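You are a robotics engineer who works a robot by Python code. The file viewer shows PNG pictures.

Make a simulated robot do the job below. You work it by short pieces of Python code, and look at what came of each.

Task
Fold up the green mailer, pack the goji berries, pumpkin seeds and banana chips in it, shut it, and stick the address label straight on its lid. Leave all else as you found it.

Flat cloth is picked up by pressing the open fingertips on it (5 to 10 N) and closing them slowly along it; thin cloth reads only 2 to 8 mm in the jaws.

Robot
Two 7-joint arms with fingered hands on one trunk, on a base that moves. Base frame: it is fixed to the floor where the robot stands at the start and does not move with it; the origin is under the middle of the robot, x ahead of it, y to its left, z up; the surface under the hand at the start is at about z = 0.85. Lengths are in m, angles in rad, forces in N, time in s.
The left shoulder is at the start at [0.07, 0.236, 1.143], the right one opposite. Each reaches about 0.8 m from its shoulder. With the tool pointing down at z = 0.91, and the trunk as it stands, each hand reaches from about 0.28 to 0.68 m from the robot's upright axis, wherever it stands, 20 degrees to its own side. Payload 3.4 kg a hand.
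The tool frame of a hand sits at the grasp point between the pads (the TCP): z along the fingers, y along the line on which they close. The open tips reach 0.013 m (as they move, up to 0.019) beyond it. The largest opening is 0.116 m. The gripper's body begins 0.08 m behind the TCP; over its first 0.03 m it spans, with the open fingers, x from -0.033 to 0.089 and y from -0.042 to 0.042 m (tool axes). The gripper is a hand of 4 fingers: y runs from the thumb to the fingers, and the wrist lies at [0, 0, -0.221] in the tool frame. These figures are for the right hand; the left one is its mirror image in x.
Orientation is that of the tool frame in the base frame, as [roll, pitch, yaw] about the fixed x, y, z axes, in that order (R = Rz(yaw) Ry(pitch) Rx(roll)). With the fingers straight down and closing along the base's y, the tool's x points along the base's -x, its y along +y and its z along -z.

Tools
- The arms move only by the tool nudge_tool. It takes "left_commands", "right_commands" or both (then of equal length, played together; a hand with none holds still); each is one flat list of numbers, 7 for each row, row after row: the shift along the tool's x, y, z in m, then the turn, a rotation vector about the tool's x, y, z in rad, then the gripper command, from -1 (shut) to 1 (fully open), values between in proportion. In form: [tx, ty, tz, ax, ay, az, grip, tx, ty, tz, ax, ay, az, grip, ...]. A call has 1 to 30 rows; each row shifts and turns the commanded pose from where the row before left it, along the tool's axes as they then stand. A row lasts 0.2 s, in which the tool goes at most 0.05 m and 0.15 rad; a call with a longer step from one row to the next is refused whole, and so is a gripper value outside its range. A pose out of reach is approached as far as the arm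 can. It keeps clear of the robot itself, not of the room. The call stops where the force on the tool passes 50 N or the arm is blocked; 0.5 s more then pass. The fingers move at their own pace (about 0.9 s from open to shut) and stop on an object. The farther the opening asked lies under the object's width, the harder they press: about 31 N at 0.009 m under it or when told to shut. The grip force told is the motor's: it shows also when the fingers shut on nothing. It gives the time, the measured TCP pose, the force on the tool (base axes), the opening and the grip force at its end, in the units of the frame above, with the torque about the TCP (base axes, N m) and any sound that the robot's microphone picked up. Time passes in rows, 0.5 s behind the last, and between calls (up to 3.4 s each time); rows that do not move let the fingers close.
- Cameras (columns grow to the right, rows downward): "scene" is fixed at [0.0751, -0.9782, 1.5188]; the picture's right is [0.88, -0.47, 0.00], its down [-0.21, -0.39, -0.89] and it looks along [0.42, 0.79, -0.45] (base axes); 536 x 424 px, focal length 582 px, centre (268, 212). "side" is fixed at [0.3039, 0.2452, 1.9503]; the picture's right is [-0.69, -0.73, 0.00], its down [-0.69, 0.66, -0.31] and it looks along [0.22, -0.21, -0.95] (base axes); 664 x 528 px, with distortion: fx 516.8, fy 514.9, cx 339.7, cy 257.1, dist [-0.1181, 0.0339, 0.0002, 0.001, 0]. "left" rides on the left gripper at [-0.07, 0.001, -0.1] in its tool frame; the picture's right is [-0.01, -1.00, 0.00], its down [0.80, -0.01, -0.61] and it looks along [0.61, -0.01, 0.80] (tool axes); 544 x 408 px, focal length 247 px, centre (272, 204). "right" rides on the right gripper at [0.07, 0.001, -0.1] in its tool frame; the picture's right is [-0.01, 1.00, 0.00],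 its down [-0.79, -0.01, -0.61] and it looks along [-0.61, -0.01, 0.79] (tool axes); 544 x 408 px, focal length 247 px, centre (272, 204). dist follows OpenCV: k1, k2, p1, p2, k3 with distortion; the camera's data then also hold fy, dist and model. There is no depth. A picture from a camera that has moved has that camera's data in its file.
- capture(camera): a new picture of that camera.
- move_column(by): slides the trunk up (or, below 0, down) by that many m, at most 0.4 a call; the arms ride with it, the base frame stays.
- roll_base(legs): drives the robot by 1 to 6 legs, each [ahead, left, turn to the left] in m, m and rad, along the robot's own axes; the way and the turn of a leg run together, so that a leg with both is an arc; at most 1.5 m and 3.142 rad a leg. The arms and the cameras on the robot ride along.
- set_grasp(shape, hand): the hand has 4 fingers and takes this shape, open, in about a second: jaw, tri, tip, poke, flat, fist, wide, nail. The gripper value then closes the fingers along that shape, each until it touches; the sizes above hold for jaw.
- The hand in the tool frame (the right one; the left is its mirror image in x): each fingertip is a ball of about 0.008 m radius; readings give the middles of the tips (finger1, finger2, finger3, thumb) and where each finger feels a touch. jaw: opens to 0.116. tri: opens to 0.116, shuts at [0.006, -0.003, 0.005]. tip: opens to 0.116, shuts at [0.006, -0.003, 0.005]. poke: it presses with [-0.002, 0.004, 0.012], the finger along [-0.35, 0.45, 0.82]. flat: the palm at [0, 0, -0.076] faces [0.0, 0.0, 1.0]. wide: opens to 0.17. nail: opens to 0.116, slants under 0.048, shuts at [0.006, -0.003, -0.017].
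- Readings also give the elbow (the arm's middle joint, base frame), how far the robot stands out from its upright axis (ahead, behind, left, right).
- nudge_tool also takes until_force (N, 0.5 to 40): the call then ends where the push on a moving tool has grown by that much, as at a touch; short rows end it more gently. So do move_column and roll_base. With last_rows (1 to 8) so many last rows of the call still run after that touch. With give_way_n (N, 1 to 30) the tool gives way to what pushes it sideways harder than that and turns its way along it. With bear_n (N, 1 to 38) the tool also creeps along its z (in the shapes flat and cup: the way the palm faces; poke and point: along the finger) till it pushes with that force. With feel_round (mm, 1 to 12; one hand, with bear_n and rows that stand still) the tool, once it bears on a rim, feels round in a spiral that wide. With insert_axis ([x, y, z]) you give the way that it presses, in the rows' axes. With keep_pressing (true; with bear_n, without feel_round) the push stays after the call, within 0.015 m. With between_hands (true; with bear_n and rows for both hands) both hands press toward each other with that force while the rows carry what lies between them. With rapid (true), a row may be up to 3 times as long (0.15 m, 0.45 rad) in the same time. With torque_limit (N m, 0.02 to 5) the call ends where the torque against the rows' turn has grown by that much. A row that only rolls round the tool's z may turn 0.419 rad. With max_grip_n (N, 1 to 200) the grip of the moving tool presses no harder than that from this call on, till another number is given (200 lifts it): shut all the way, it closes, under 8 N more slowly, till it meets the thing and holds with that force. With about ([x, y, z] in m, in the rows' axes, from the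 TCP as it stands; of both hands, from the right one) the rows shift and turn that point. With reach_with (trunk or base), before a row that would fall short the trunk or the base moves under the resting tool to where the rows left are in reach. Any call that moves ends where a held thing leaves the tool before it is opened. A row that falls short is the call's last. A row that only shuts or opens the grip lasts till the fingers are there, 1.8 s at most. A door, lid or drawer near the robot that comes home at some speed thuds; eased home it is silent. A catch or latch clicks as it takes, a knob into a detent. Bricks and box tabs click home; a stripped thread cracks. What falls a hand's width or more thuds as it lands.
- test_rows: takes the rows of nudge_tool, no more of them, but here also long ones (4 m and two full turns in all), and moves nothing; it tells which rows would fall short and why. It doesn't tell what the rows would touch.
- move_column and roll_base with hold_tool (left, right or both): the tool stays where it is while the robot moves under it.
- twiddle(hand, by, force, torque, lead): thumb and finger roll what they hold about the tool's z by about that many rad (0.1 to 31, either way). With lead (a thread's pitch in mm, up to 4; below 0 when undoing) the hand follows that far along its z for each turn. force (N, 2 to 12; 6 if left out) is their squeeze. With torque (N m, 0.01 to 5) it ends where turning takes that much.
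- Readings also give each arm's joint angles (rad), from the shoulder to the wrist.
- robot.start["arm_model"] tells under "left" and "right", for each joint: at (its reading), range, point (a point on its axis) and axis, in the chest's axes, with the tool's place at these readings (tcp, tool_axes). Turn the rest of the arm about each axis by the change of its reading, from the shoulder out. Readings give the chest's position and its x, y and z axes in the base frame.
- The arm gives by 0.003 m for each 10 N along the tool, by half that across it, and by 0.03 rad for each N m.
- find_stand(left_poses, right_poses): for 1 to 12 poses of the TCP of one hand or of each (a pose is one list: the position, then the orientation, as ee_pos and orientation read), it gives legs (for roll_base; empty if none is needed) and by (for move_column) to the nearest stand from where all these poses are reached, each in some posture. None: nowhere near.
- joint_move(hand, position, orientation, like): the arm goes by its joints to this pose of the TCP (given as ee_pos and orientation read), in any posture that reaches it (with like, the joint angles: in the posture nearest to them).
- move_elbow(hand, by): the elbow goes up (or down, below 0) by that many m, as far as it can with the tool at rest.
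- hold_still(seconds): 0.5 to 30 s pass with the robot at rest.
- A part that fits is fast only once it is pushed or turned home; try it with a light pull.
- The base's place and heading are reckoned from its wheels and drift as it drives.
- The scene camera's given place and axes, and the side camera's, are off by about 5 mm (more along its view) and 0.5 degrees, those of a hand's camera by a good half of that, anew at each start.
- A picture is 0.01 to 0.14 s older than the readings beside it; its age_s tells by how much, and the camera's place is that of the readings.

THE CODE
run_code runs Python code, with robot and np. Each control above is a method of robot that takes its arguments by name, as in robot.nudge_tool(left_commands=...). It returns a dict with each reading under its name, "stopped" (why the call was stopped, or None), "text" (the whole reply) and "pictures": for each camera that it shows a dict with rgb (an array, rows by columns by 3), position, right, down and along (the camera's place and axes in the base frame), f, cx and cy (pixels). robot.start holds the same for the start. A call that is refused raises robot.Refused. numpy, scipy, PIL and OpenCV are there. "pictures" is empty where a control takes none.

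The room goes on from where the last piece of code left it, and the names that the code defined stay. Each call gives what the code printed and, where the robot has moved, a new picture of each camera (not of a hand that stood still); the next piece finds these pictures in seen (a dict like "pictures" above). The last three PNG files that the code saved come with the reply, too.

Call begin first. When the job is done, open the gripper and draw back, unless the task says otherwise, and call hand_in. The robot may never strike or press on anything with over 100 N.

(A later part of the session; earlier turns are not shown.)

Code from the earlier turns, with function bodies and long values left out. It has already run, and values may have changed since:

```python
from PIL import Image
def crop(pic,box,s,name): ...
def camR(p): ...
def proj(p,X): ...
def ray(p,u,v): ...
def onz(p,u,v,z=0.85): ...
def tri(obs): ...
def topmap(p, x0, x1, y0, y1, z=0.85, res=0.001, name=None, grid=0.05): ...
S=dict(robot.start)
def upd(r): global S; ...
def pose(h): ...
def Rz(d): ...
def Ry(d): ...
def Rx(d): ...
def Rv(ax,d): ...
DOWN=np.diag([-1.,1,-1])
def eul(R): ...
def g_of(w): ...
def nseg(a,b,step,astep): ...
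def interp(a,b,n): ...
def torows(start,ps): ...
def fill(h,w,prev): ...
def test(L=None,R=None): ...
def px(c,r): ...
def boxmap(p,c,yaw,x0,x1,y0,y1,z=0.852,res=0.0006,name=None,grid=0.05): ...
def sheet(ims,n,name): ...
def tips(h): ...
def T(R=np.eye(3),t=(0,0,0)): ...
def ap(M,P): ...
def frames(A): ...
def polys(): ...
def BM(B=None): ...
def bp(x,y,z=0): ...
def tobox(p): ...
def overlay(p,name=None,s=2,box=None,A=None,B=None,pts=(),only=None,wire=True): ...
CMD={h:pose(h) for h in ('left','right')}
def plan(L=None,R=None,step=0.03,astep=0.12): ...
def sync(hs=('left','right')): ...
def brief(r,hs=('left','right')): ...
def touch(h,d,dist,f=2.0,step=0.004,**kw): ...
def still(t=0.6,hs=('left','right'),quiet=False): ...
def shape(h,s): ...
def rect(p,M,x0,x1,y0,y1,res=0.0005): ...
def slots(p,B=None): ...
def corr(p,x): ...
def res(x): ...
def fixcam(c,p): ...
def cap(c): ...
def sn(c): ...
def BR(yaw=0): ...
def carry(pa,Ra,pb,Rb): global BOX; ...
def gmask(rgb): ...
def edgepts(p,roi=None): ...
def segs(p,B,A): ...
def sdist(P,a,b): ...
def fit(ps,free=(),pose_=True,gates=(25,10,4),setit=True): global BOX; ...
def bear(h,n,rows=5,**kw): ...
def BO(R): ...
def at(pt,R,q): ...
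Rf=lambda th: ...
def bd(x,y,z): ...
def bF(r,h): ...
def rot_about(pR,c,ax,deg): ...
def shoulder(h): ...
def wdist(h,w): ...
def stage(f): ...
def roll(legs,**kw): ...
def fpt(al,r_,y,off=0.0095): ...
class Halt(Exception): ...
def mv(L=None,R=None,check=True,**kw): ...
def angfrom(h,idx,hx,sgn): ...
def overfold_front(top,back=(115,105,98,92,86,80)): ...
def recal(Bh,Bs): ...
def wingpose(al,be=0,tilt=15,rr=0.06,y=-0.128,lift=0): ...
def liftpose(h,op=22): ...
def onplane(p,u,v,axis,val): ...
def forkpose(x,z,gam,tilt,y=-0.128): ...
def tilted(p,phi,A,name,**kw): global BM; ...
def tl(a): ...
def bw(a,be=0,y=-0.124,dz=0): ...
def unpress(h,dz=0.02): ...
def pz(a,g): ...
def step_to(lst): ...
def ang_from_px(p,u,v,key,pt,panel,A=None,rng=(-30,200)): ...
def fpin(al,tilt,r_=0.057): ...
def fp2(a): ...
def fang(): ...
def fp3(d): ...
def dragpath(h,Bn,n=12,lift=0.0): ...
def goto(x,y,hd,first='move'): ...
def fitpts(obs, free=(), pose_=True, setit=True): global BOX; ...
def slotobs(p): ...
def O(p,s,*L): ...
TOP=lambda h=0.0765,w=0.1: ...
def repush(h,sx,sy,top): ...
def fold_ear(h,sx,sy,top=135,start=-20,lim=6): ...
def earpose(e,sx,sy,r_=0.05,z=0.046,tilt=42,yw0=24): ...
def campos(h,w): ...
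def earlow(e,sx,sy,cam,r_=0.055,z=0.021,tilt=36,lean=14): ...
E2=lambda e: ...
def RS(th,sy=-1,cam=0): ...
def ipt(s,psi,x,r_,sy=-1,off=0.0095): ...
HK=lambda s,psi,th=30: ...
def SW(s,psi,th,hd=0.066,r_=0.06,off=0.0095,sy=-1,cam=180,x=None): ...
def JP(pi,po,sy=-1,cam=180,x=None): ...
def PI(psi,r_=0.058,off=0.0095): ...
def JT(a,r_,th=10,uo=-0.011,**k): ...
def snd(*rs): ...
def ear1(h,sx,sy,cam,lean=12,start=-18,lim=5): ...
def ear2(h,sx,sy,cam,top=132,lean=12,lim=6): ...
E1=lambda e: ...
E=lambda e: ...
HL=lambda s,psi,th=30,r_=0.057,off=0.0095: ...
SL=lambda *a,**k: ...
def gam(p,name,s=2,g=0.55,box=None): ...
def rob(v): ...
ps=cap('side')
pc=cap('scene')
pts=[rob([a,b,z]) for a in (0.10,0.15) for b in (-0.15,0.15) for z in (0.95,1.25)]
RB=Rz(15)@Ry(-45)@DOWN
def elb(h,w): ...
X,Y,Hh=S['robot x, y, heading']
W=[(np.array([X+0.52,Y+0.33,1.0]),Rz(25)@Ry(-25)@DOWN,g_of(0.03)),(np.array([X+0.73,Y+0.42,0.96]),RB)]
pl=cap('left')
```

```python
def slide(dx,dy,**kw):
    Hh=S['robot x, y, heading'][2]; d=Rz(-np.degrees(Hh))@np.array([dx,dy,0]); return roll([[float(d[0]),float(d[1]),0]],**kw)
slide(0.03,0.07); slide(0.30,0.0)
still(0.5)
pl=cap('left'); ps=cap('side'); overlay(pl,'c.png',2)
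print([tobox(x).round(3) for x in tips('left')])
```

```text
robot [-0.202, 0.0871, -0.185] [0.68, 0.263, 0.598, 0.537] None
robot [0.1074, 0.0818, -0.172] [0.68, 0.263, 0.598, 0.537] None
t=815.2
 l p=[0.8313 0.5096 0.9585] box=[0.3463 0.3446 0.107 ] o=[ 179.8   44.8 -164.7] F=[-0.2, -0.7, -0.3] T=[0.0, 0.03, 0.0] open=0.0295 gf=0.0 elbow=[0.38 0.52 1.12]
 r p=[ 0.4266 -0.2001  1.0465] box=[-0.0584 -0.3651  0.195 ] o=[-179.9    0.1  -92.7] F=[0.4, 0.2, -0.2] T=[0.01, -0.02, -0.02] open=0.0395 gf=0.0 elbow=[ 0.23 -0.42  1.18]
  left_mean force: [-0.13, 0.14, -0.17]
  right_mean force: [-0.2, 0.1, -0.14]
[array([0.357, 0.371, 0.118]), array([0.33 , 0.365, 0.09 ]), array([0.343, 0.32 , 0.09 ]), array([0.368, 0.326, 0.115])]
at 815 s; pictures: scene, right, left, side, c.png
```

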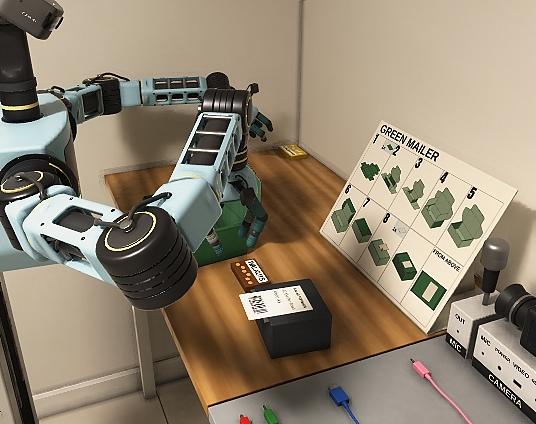

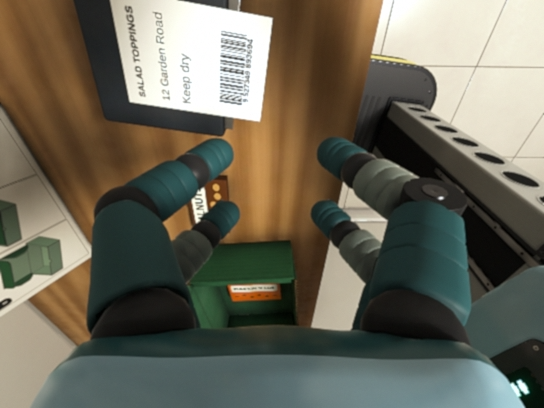

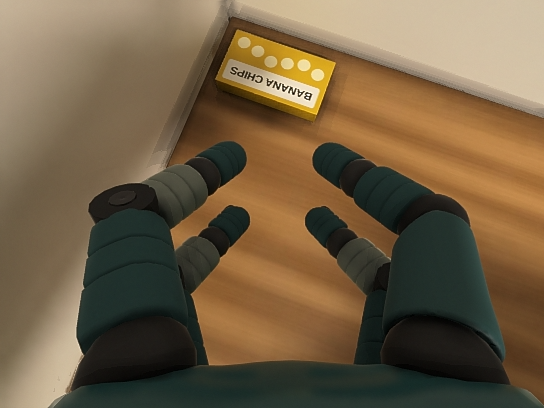

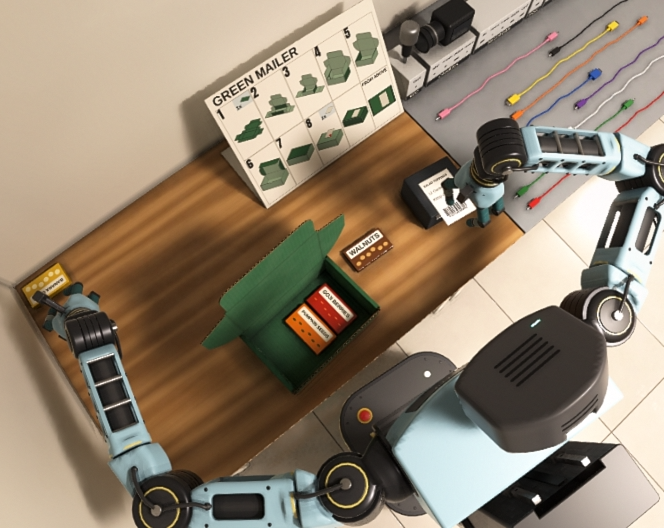

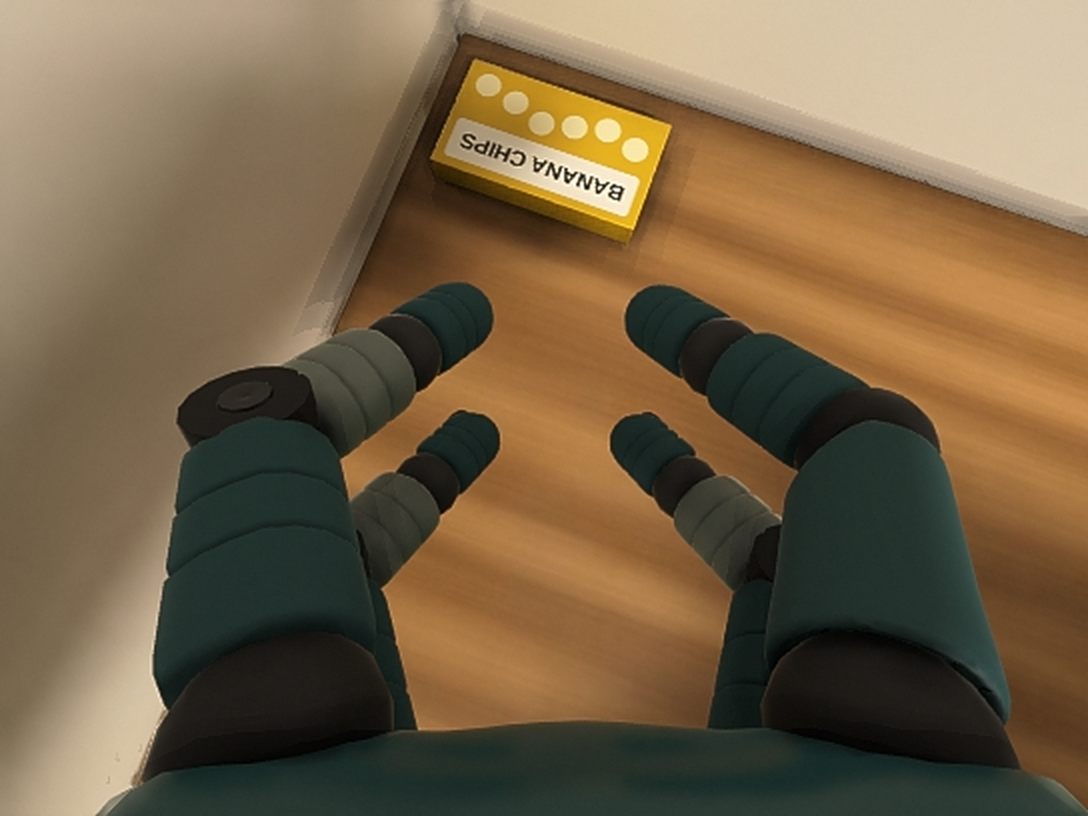

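```python
print('before',[onz(pl,u/2,v/2,0.868).round(4) for u,v in ((473,58),(671,126),(631,229),(430,157))],onz(pl,462/2,34/2).round(4),onz(pl,1088/2,238/2).round(4),onz(pl,335/2,332/2).round(4))
slide(0.09,0.0)
still(0.5)
pl=cap('left'); overlay(pl,'c.png',2)
topmap(pl,0.88,1.06,0.44,0.66,z=0.868,res=0.00025,name='a.png',grid=0.02)
```

```text
before [array([0.9903, 0.5953, 0.868 ]), array([0.9834, 0.4967, 0.868 ]), array([0.9289, 0.5012, 0.868 ]), array([0.9362, 0.5989, 0.868 ])] [1.0172 0.6123 0.85  ] [0.9992 0.2836 0.85  ] [0.8487 0.6214 0.85  ]
robot [0.1959, 0.0823, -0.17] [0.68, 0.263, 0.598, 0.537] None
t=818.1
 l p=[0.9209 0.5128 0.9587] box=[0.4359 0.3478 0.1072] o=[ 179.6   44.9 -164.4] F=[0.1, -0.5, 0.4] T=[0.01, 0.0, 0.01] open=0.0295 gf=0.1 elbow=[0.47 0.52 1.12]
 r p=[ 0.5197 -0.1984  1.0477] box=[ 0.0347 -0.3634  0.1962] o=[180.    0.1 -92.5] F=[0.4, -0.5, -0.4] T=[-0.01, -0.01, -0.02] open=0.0395 gf=0.1 elbow=[ 0.32 -0.42  1.18]
  left_mean force: [0.24, 0.2, 0.05]
  right_mean force: [0.02, -0.07, -0.04]
at 818 s; pictures: scene, right, left, side, c.png, a.png
```

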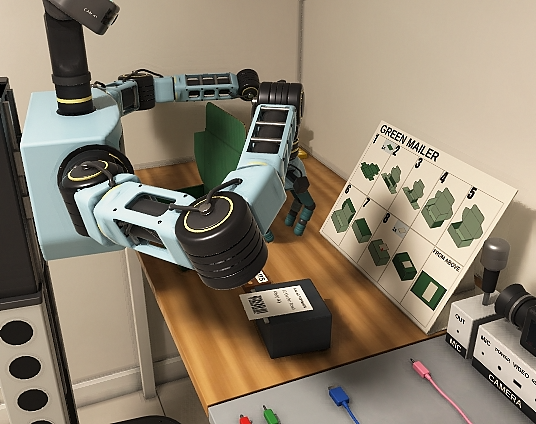

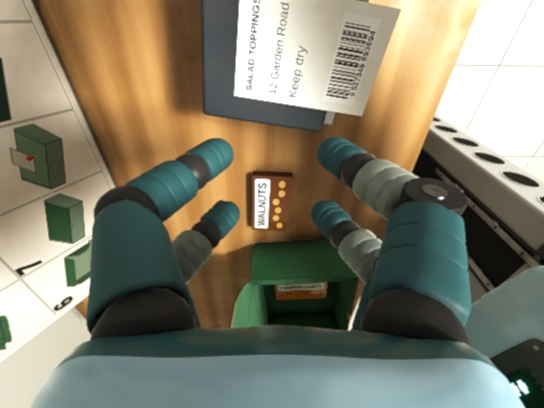

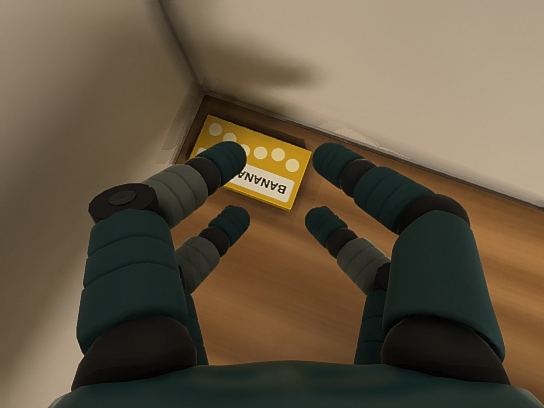

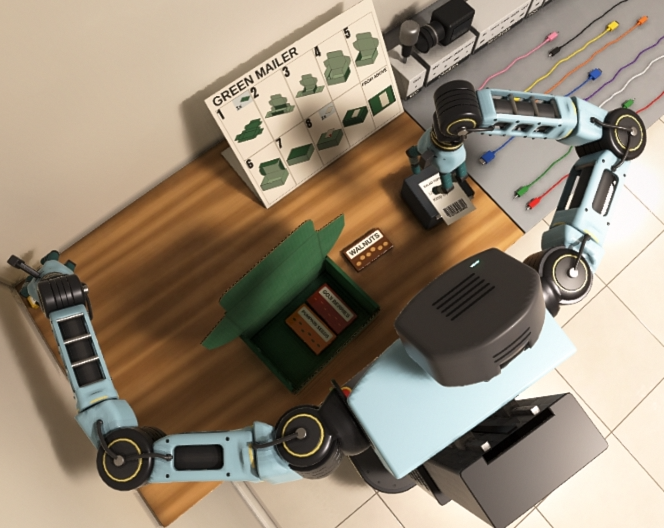

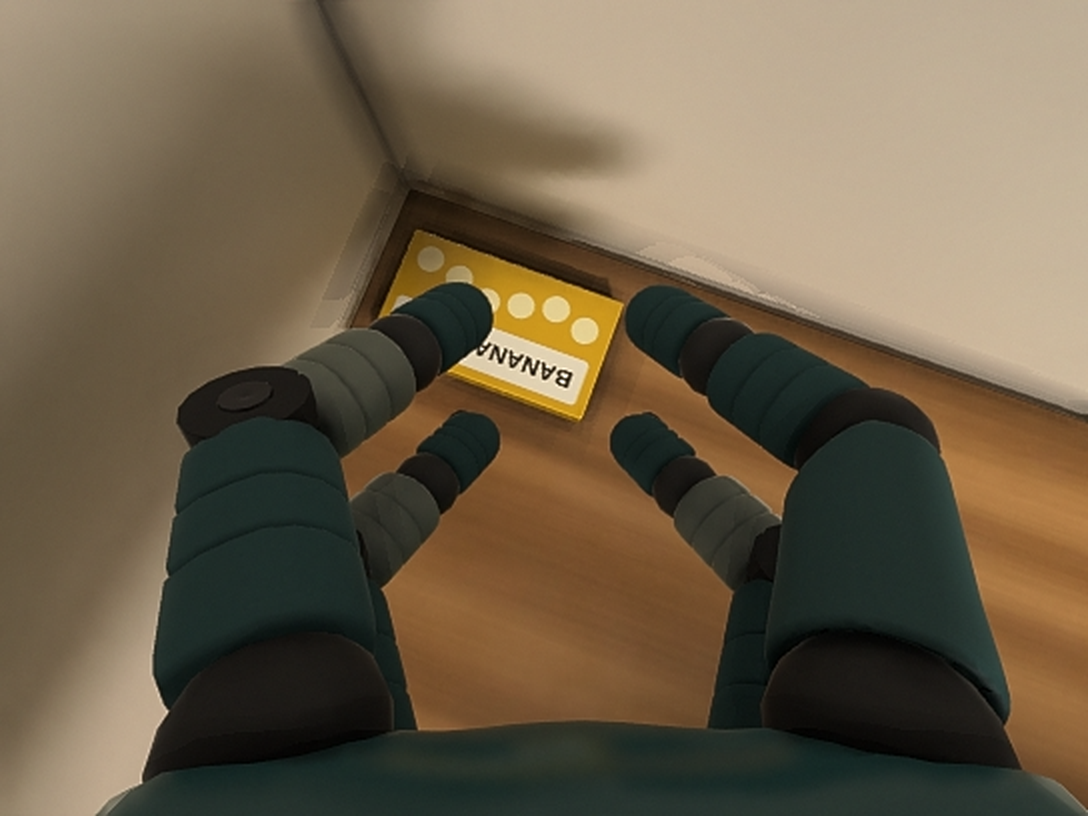

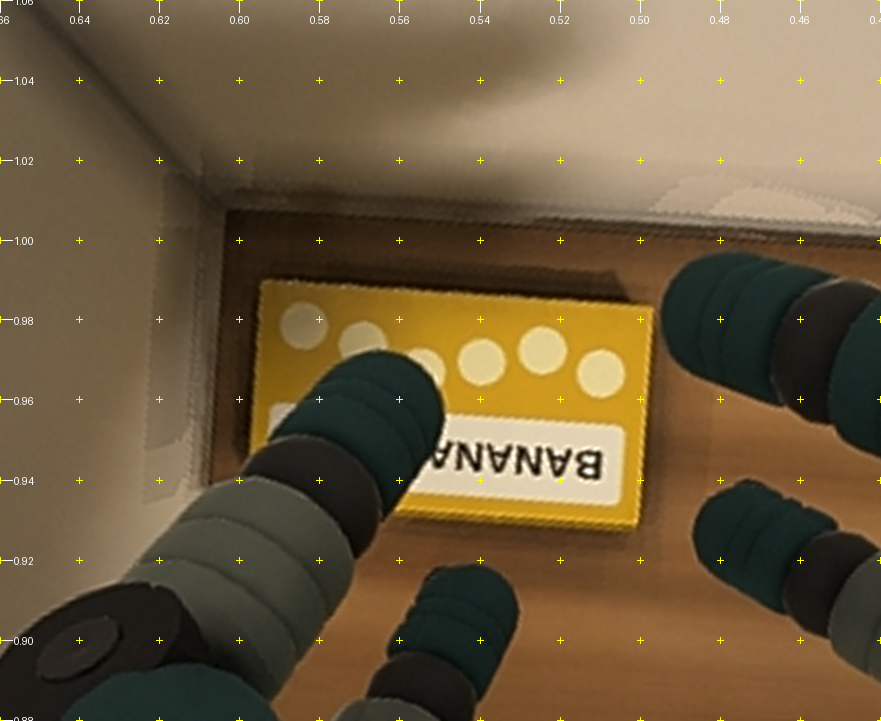

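```python
QL=np.array([0.019,0,0.005])
a=at([0.955,0.535,0.89],RB,QL); print(elb('left',a))
r=mv(L=[(a[0]+[0,0,0.03],RB),a],quiet=True,step=0.01); r=still(0.5,('left',)); print(tips('left').round(4))
r=touch('left',[0,0,-1],0.022,f=2); r=still(0.5,('left',)); print(tips('left').round(4))
ax=[float(v) for v in RB.T@np.array([0,0,-1.])]
p,R=CMD['left']
r=mv(L=[(p+[-0.015,-0.006,0],R)],quiet=True,step=0.003,bear_n=4,insert_axis=ax); r2=still(0.5,('left',)); sync(['left']); print(r['left_wrist_force'],tips('left').round(4))
pl=cap('left'); topmap(pl,0.88,1.06,0.44,0.66,z=0.868,res=0.00025,name='a.png',grid=0.02)
```

```text
(array([0.521, 0.502, 1.106]), np.float64(0.549))
t=820.9
 l p=[0.9667 0.5356 0.9063] box=[0.4817 0.3706 0.0548] o=[-179.9   44.7 -164.7] F=[0.9, -0.8, 0.2] T=[0.03, -0.02, 0.01] open=0.0295 gf=0.0 elbow=[0.51 0.48 1.1 ]
  left_mean force: [0.03, 0.0, 0.24]
  right_mean force: [-0.12, 0.02, -0.17]
[[0.9771 0.5624 0.9169]
 [0.9508 0.5559 0.8888]
 [0.9631 0.5107 0.8898]
 [0.9885 0.5173 0.9148]]
t=822.8 STOP:stopped in row 6 (left hand): the force on the tool changed by as much as was asked; the commanded pose now lies on the row's line, as far along as th
 l p=[0.9659 0.535  0.892 ] box=[0.4809 0.37   0.0405] o=[ 180.    44.7 -164.7] F=[0.0, -0.6, 1.8] T=[0.0, 0.02, -0.01] open=0.0296 gf=0.0 elbow=[0.51 0.48 1.09]
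  left_touch: [None, [0.0236, 0.0253, 0.0134], [0.0225, -0.0247, 0.0135], None]
t=823.3
 l p=[0.9661 0.535  0.8921] box=[0.4811 0.37   0.0406] o=[-179.9   44.7 -164.7] F=[-0.1, 0.9, 0.3] T=[0.01, 0.06, 0.02] open=0.0300 gf=0.0 elbow=[0.51 0.48 1.09]
  left_mean force: [-0.32, -0.24, 0.95]
  left_touch: [None, [0.0224, 0.0252, 0.0137], None, None]
  right_mean force: [0.19, -0.2, 0.06]
[[0.9765 0.5618 0.9027]
 [0.9502 0.5553 0.8746]
 [0.9625 0.5101 0.8756]
 [0.9879 0.5167 0.9006]]
t=825.4
 l p=[0.9496 0.5296 0.8912] box=[0.4646 0.3646 0.0397] o=[ 179.9   44.9 -164.8] F=[0.6, -0.1, 4.8] T=[0.01, 0.02, -0.01] open=0.0298 gf=0.1 elbow=[0.49 0.5  1.1 ]
  left_mean force: [1.04, 0.54, 4.01]
  left_touch: [None, [0.023, 0.0251, 0.0141], [0.0225, -0.0255, 0.0144], None]
  right_mean force: [-0.26, 0.08, 0.2]
[0.7, 1.2, 4.3] [[0.9599 0.5563 0.902 ]
 [0.9338 0.55   0.8737]
 [0.9459 0.5046 0.8747]
 [0.9714 0.5113 0.8997]]
at 825 s; pictures: scene, left, side, a.png
```

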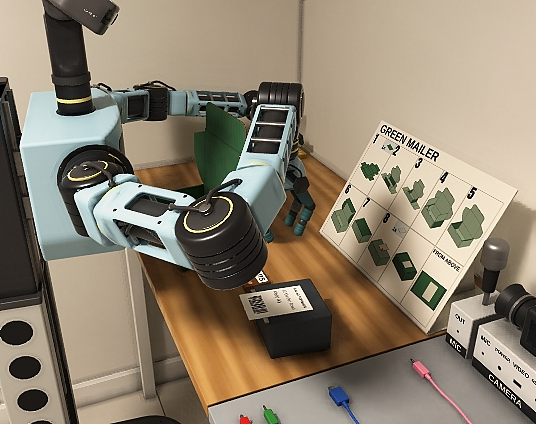

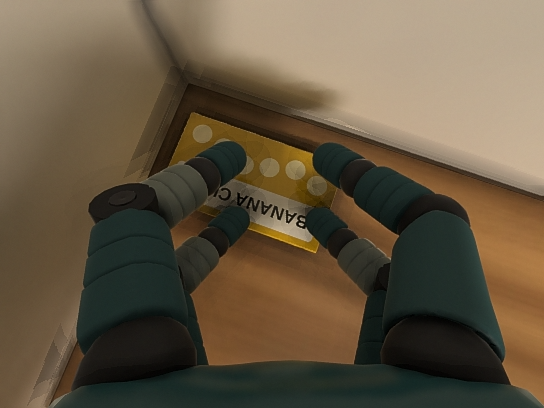

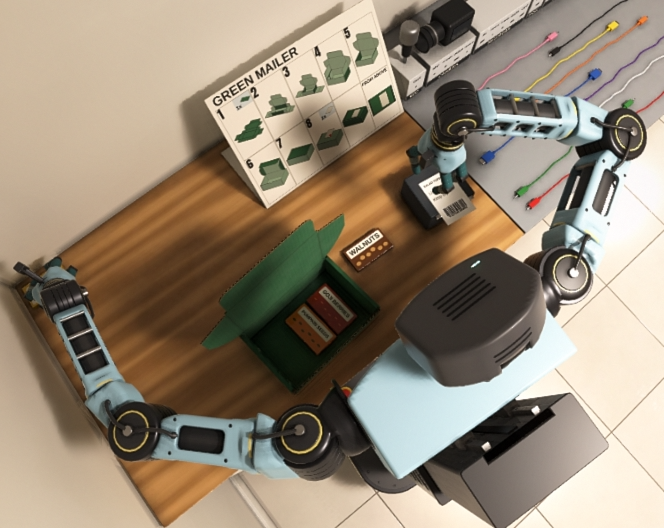

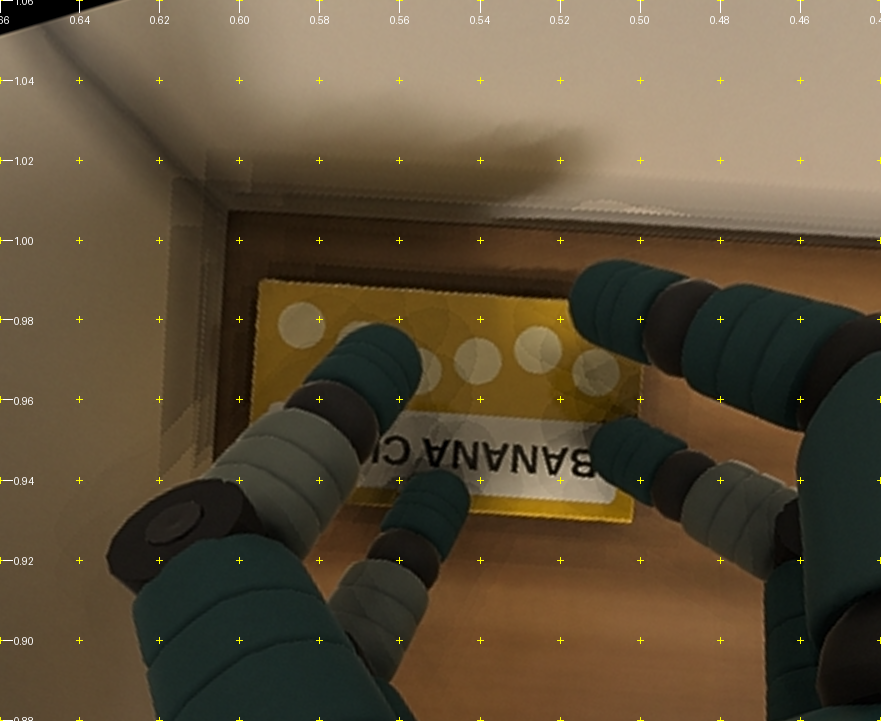

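```python
p,R=CMD['left']
r=mv(L=[(p+[0,0,0.02],R),(np.array([0.92,0.48,0.97]),RB)],quiet=True); still(0.5,quiet=True)
ims=[]
for s in ('tip','tri','poke'):
    r=shape('left',s); r=still(0.6,quiet=True); print(s,r['left_fingertips'],r['left_opening'])
    ims.append(cap('left')['rgb'])
ps=cap('side')
Image.fromarray(np.hstack(ims)).save('a.png'); crop(ps,(0,200,180,380),5,'b.png')
```

```text
tip [[-0.0189, 0.0658, 0.0053], [0.0186, 0.0656, 0.0048], [0.0192, -0.0663, 0.0049], [-0.0185, -0.0656, 0.0057]] 0.1161
tri [[-0.0189, 0.0658, 0.0053], [0.0186, 0.0656, 0.0048], [0.0192, -0.0663, 0.0049], [-0.0185, -0.0656, 0.0057]] 0.1161
poke [[-0.0184, 0.013, -0.0213], [0.0188, 0.012, -0.0189], [0.0192, -0.0117, -0.0204], [-0.0008, 0.0001, 0.0059]] 0.0
at 832 s; pictures: scene, left, side, a.png, b.png
```

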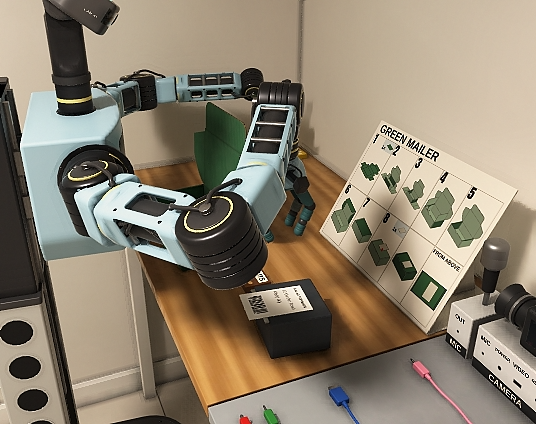

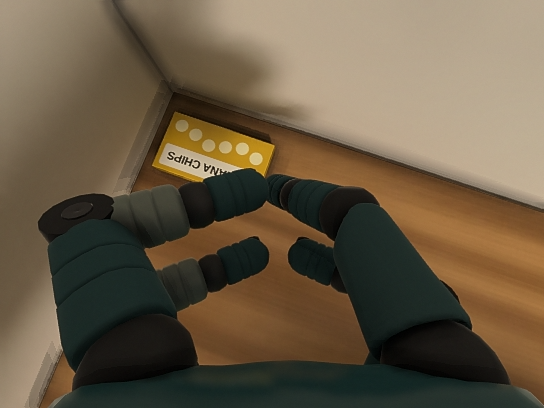

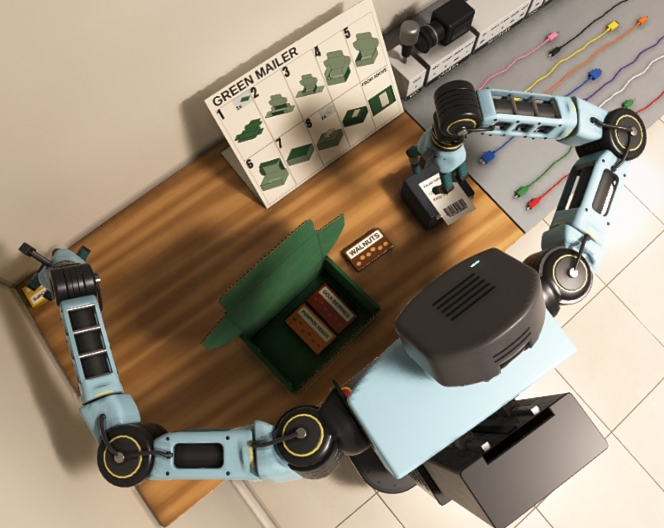

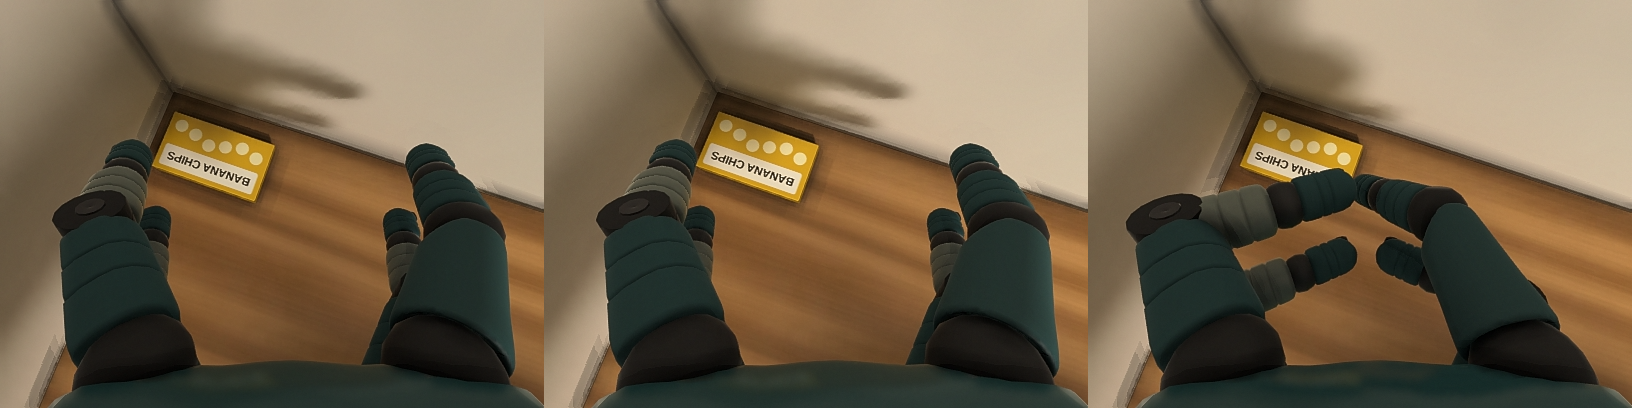

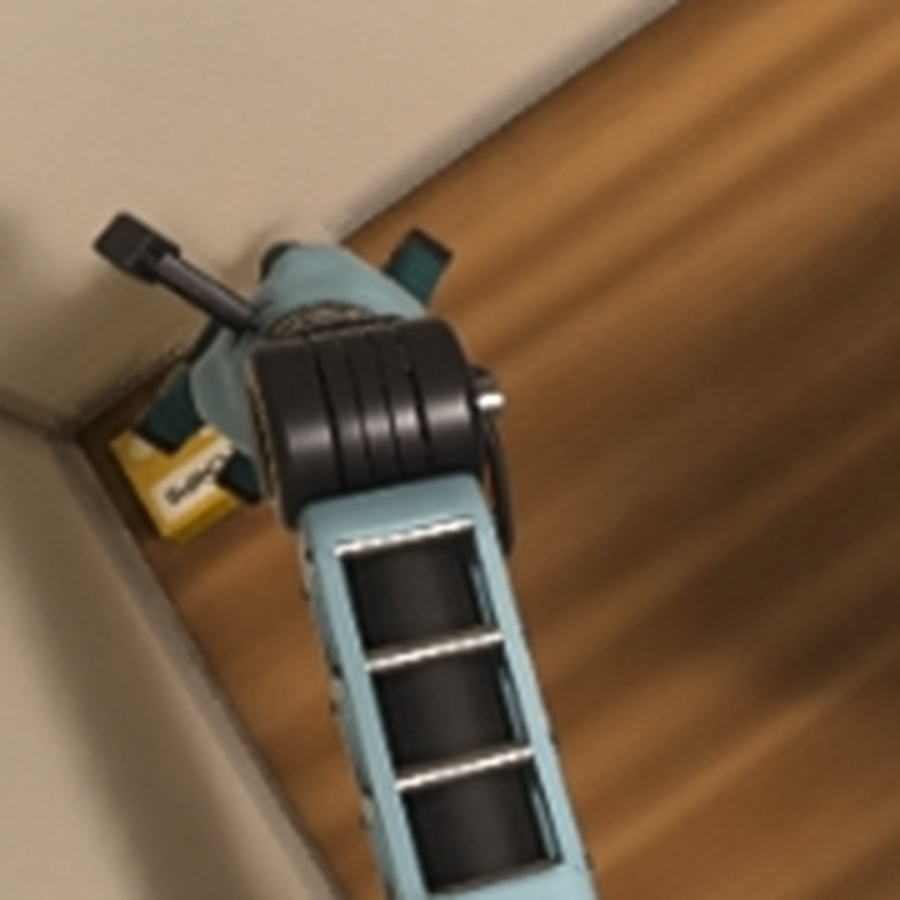

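```python
RK=Rz(3)@Ry(-40)@DOWN; QK=np.array([-0.0008,0.0001,0.0059])
r=mv(L=[at([0.915,0.52,0.94],RK,QK)],quiet=True)
slide(0.047,0.005)
a=at([0.985,0.535,0.915],RK,QK); print(elb('left',a))
r=mv(L=[a],quiet=True,step=0.006,until_force=3); r=still(0.5,('left',)); print(tips('left').round(4))
pl=cap('left'); topmap(pl,0.88,1.06,0.44,0.66,z=0.8665,res=0.00025,name='a.png',grid=0.02); overlay(pl,'c.png',2,wire=False)
```

```text
robot [0.2459, 0.0864, -0.171] [0.645, 0.263, 0.616, 0.537] None
(array([0.545, 0.531, 1.118]), np.float64(0.535))
t=838.8
 l p=[0.9811 0.5332 0.9205] box=[0.4961 0.3682 0.069 ] o=[ 179.9   40.  -177. ] F=[0.6, 0.9, 0.3] T=[0.02, -0.01, 0.04] open=0.0000 gf=0.0 elbow=[0.53 0.51 1.11]
  left_mean force: [0.08, 0.03, -0.05]
  right_mean force: [-0.22, 0.13, 0.05]
[[0.9808 0.5462 0.9487]
 [0.954  0.5438 0.9229]
 [0.9539 0.52   0.9238]
 [0.9855 0.5335 0.9165]]
at 839 s; pictures: scene, right, left, side, a.png, c.png
```

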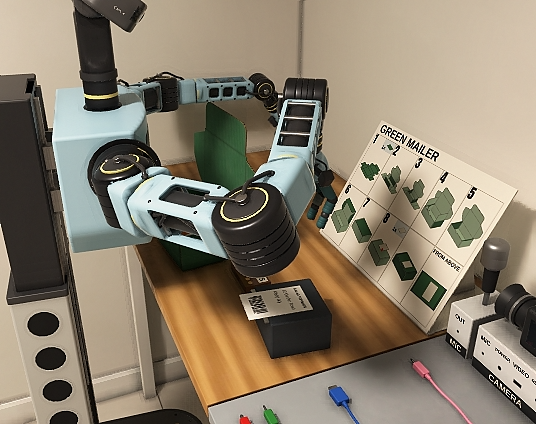

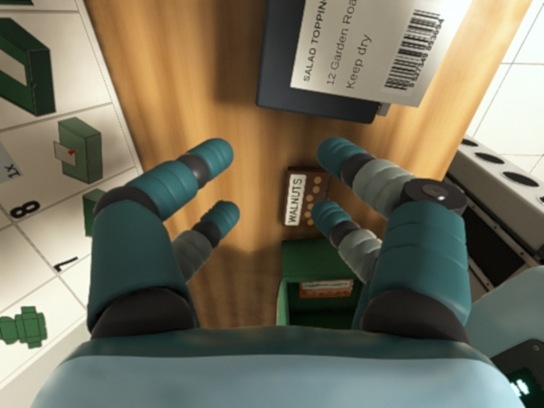

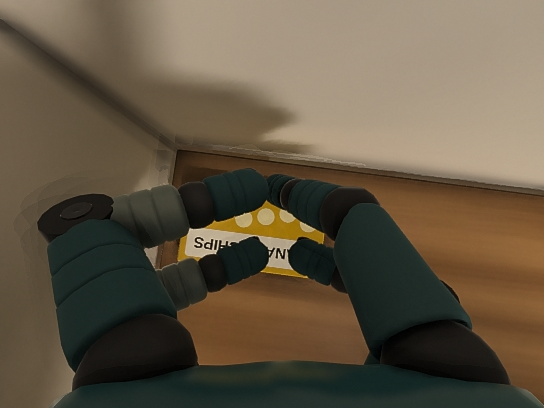

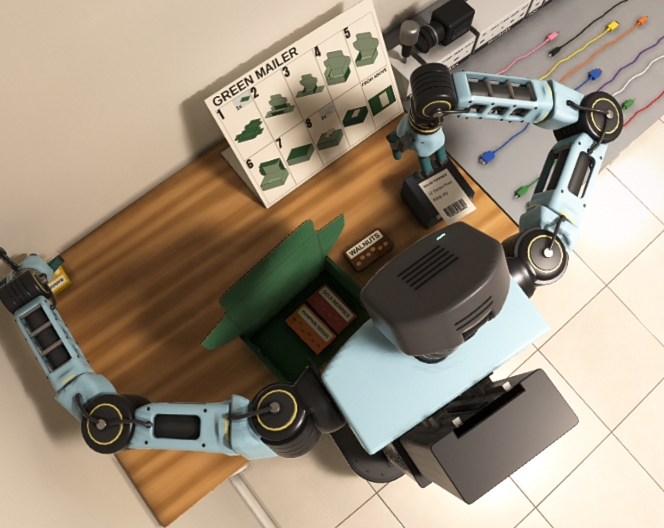

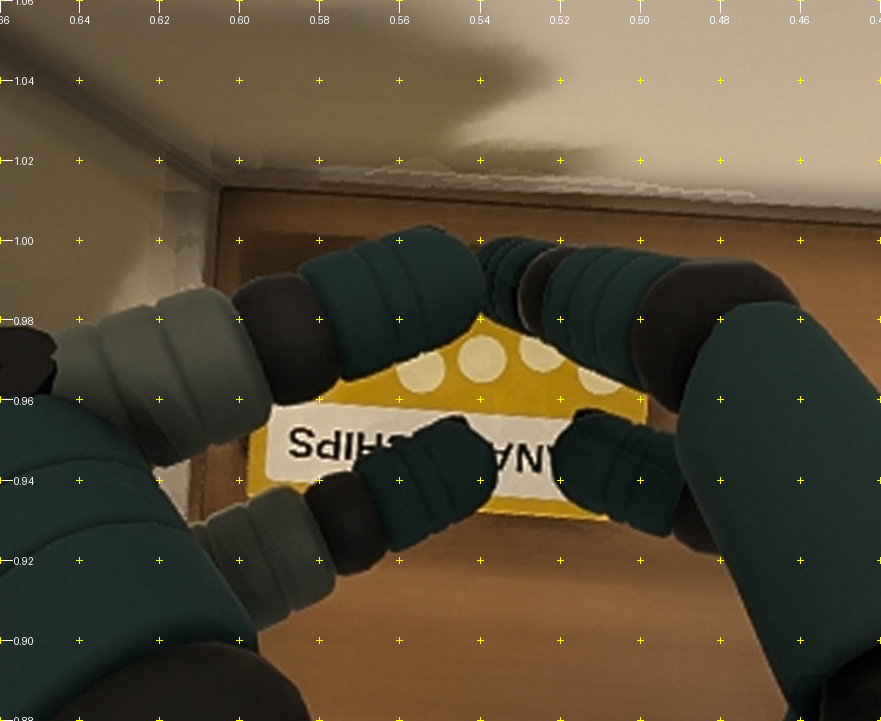

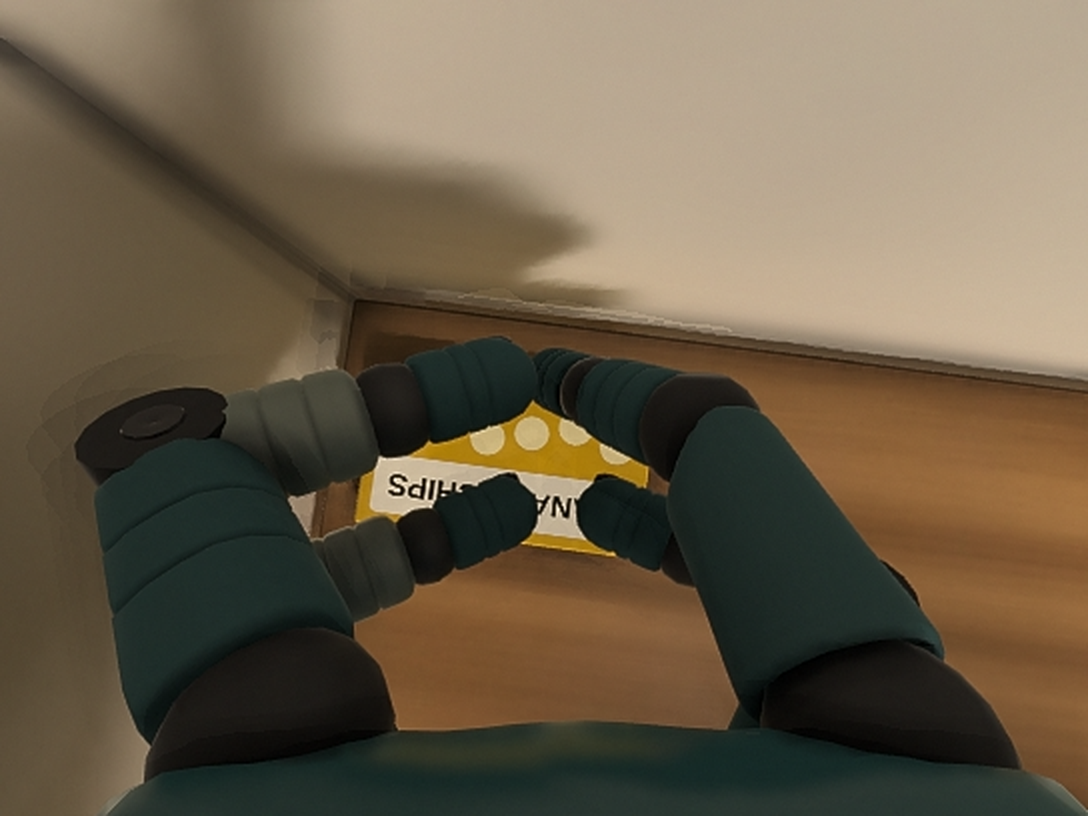

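```python
r=mv(L=[at([0.9975,0.537,0.895],RK,QK)],quiet=True,step=0.005,until_force=2.5); print(r['stopped'])
if r['stopped']: raise Halt('stop')
r=touch('left',[0,0,-1],0.03,f=1.5,step=0.003); r=still(0.5,('left',)); print(tips('left').round(4))
p,R=CMD['left']
r=mv(L=[(p+[0,0,0.0015],R),(p+[-0.035,-0.004,0.0015],R)],quiet=True,step=0.004,until_force=5); r2=still(0.5,('left',)); print(r['stopped'],tips('left').round(4))
pl=cap('left'); topmap(pl,0.86,1.04,0.44,0.66,z=0.8665,res=0.00025,name='a.png',grid=0.02)
```

```text
None
t=843.4
 l p=[0.9926 0.537  0.8706] box=[0.5076 0.372  0.0191] o=[ 179.9   40.  -177. ] F=[-0.4, -0.3, -0.2] T=[0.0, 0.0, -0.01] open=0.0000 gf=0.0 elbow=[0.55 0.49 1.09]
t=844.0
 l p=[0.9926 0.537  0.8706] box=[0.5076 0.372  0.0191] o=[ 179.9   40.  -177. ] F=[-0.3, 0.7, 0.3] T=[-0.01, 0.01, 0.05] open=0.0000 gf=0.1 elbow=[0.55 0.49 1.09]
  left_mean force: [0.3, -0.2, -0.19]
  right_mean force: [-0.14, -0.36, -0.07]
[[0.9923 0.55   0.8988]
 [0.9635 0.5483 0.8739]
 [0.9652 0.5228 0.8743]
 [0.997  0.5373 0.8666]]
t=846.9
 l p=[0.9581 0.5331 0.872 ] box=[0.4731 0.3681 0.0205] o=[ 179.9   40.  -177. ] F=[0.5, -0.4, -0.3] T=[-0.02, -0.01, -0.02] open=0.0000 gf=0.0 elbow=[0.51 0.53 1.1 ]
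  left_mean force: [-0.01, -0.02, -0.09]
  right_mean force: [-0.31, 0.14, -0.04]
None [[0.9578 0.5461 0.9002]
 [0.929  0.5444 0.8753]
 [0.9307 0.5189 0.8757]
 [0.9625 0.5334 0.868 ]]
at 847 s; pictures: scene, left, side, a.png
```

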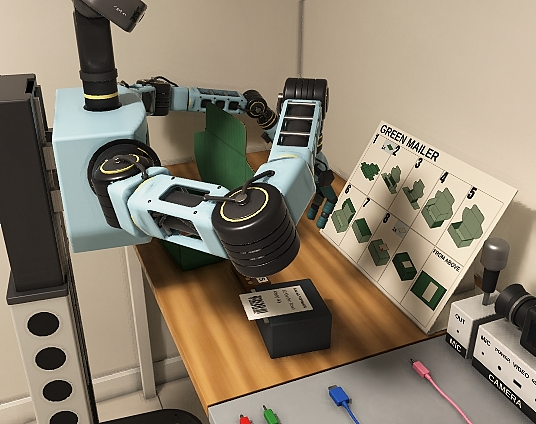

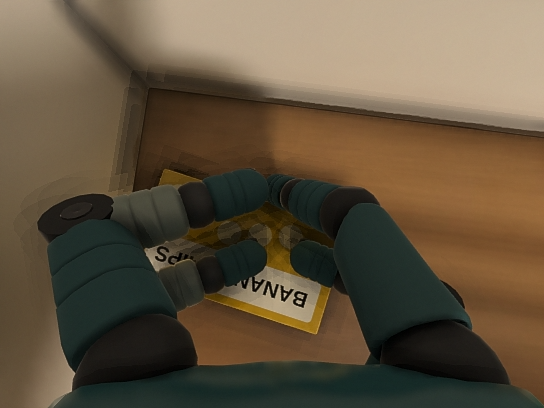

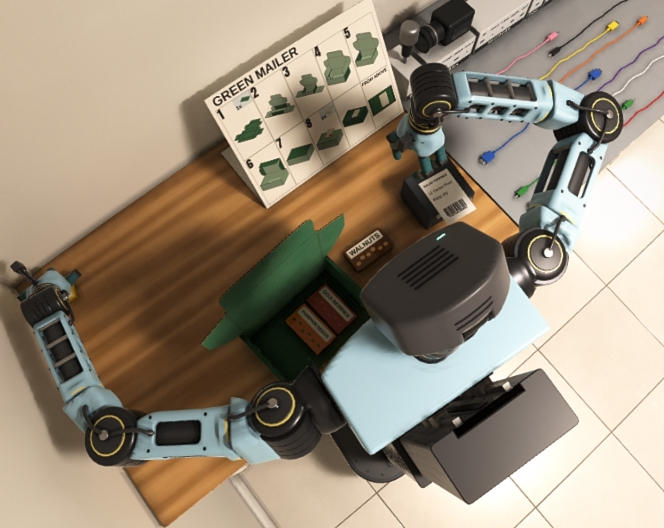

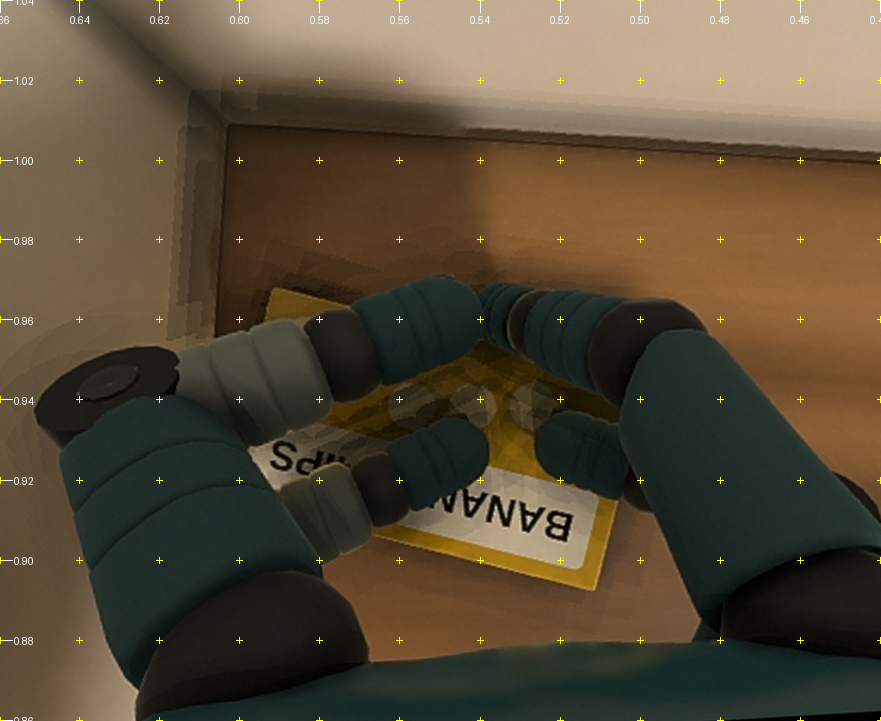

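```python
RK2=Rz(12)@Ry(-40)@DOWN
t=tips('left')[3]
r=mv(L=[at(t+[0.008,0,0.001],RK,QK),at([0.976,0.545,0.8695],RK2,QK),at([0.976,0.545,0.868],RK2,QK)],quiet=True,step=0.004,until_force=3); print(r['stopped']); still(0.5,('left',))
slide(-0.065,-0.006,until_force=6)
still(0.5,('left',)); print(tips('left').round(4))
pl=cap('left'); topmap(pl,0.80,0.98,0.44,0.66,z=0.8665,res=0.00025,name='a.png',grid=0.02)
```

```text
None
t=849.4
 l p=[0.9714 0.5446 0.8715] box=[0.4864 0.3796 0.02  ] o=[ 179.9   39.9 -168. ] F=[-1.5, 0.8, 0.7] T=[0.03, -0.02, 0.0] open=0.0000 gf=0.0 elbow=[0.53 0.51 1.1 ]
  left_mean force: [0.16, 0.12, -0.14]
  right_mean force: [-0.17, -0.29, -0.27]
robot [0.1811, 0.0802, -0.169] [0.655, 0.263, 0.635, 0.537] None
t=856.0
 l p=[0.9041 0.5402 0.8723] box=[0.4191 0.3752 0.0208] o=[ 179.9   39.9 -167.9] F=[-0.3, 0.1, 0.3] T=[0.02, 0.01, -0.01] open=0.0000 gf=0.0 elbow=[0.46 0.51 1.1 ]
  left_mean force: [0.06, 0.02, 0.25]
  right_mean force: [0.15, 0.07, -0.11]
[[0.9018 0.553  0.9005]
 [0.8736 0.5467 0.8757]
 [0.8793 0.5219 0.876 ]
 [0.9084 0.5412 0.8683]]
at 856 s; pictures: scene, right, left, side, a.png
```

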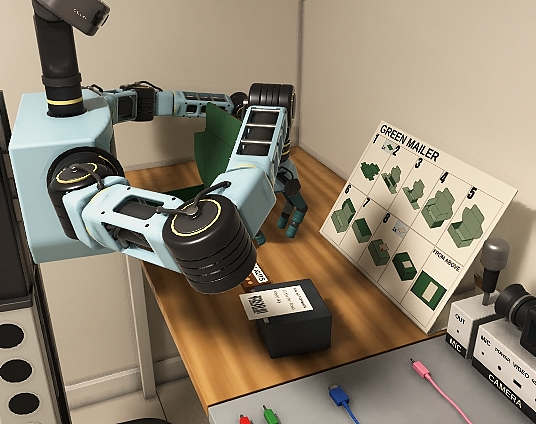

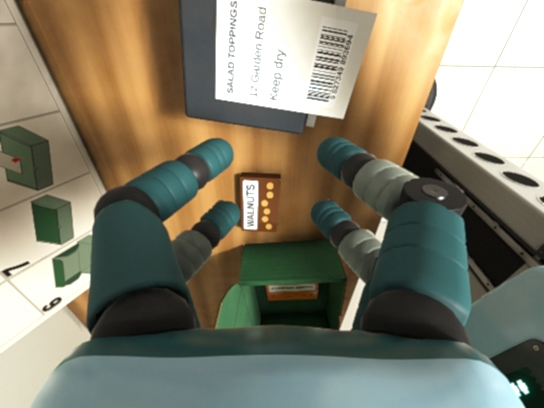

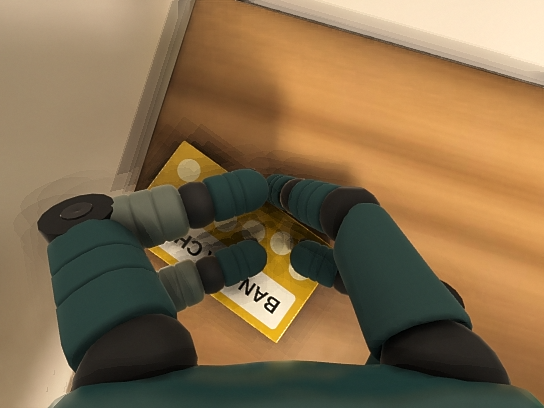

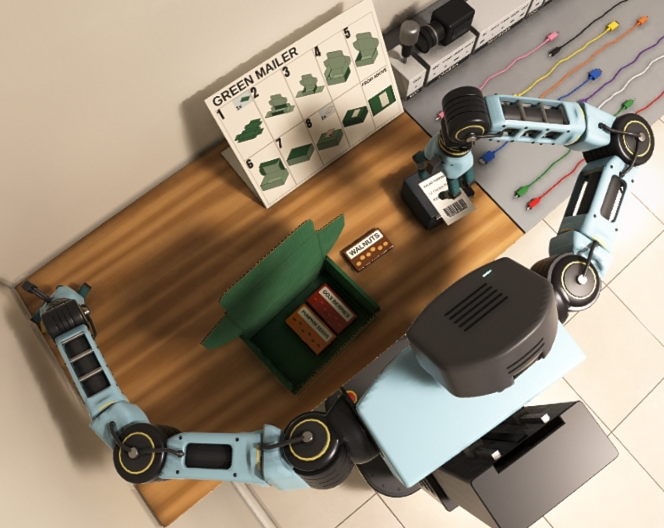

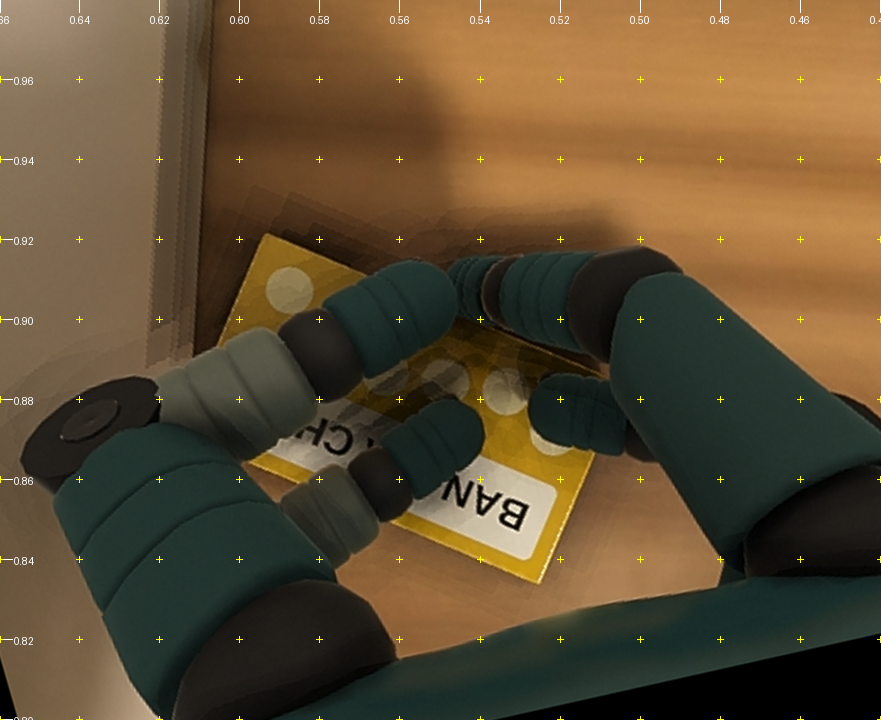

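```python
p,R=CMD['left']
r=mv(L=[(p+[0.008,0,0.002],R),(p+[0.008,-0.005,0.04],R),(np.array([0.89,0.49,0.96]),Rz(20)@Ry(-35)@DOWN)],quiet=True)
shape('left','jaw')
r=mv(L=[(CMD['left'][0],CMD['left'][1],g_of(0.078))],quiet=True)
slide(0.05,0.0)
cB=np.array([0.878,0.559,0]); yb=-22.5
v=Rz(yb)@np.array([0,1.,0]); RG=Rz(yb)@Rx(30)@Rz(90)@DOWN
a=at(cB-0.028*v+[0,0,0.925],RG,QL); print(elb('left',a),campos('left',a))
r=mv(L=[(np.array([0.89,0.49,0.96]),Rz(45)@Ry(-20)@DOWN),a],quiet=True); still(0.6,('left',)); print(tips('left').round(4))
pl=cap('left'); topmap(pl,0.80,0.98,0.44,0.66,z=0.8665,res=0.00025,name='a.png',grid=0.02)
```

```text
robot [0.2306, 0.0827, -0.168] [0.686, 0.263, 0.583, 0.537] None
(array([0.544, 0.514, 1.14 ]), np.float64(0.511)) [0.8783 0.5598 1.0629]
t=865.7
 l p=[0.8701 0.547  0.9393] box=[0.3851 0.382  0.0878] o=[ 180.    30.1 -112.5] F=[-0.4, -0.6, -0.4] T=[0.01, -0.01, -0.03] open=0.0784 gf=0.0 elbow=[0.53 0.5  1.12]
  left_mean force: [0.14, 0.02, -0.08]
  right_mean force: [-0.31, 0.02, 0.17]
[[0.8337 0.5826 0.9439]
 [0.8205 0.5522 0.9252]
 [0.909  0.516  0.9257]
 [0.9215 0.5463 0.9449]]
at 866 s; pictures: scene, right, left, side, a.png
```

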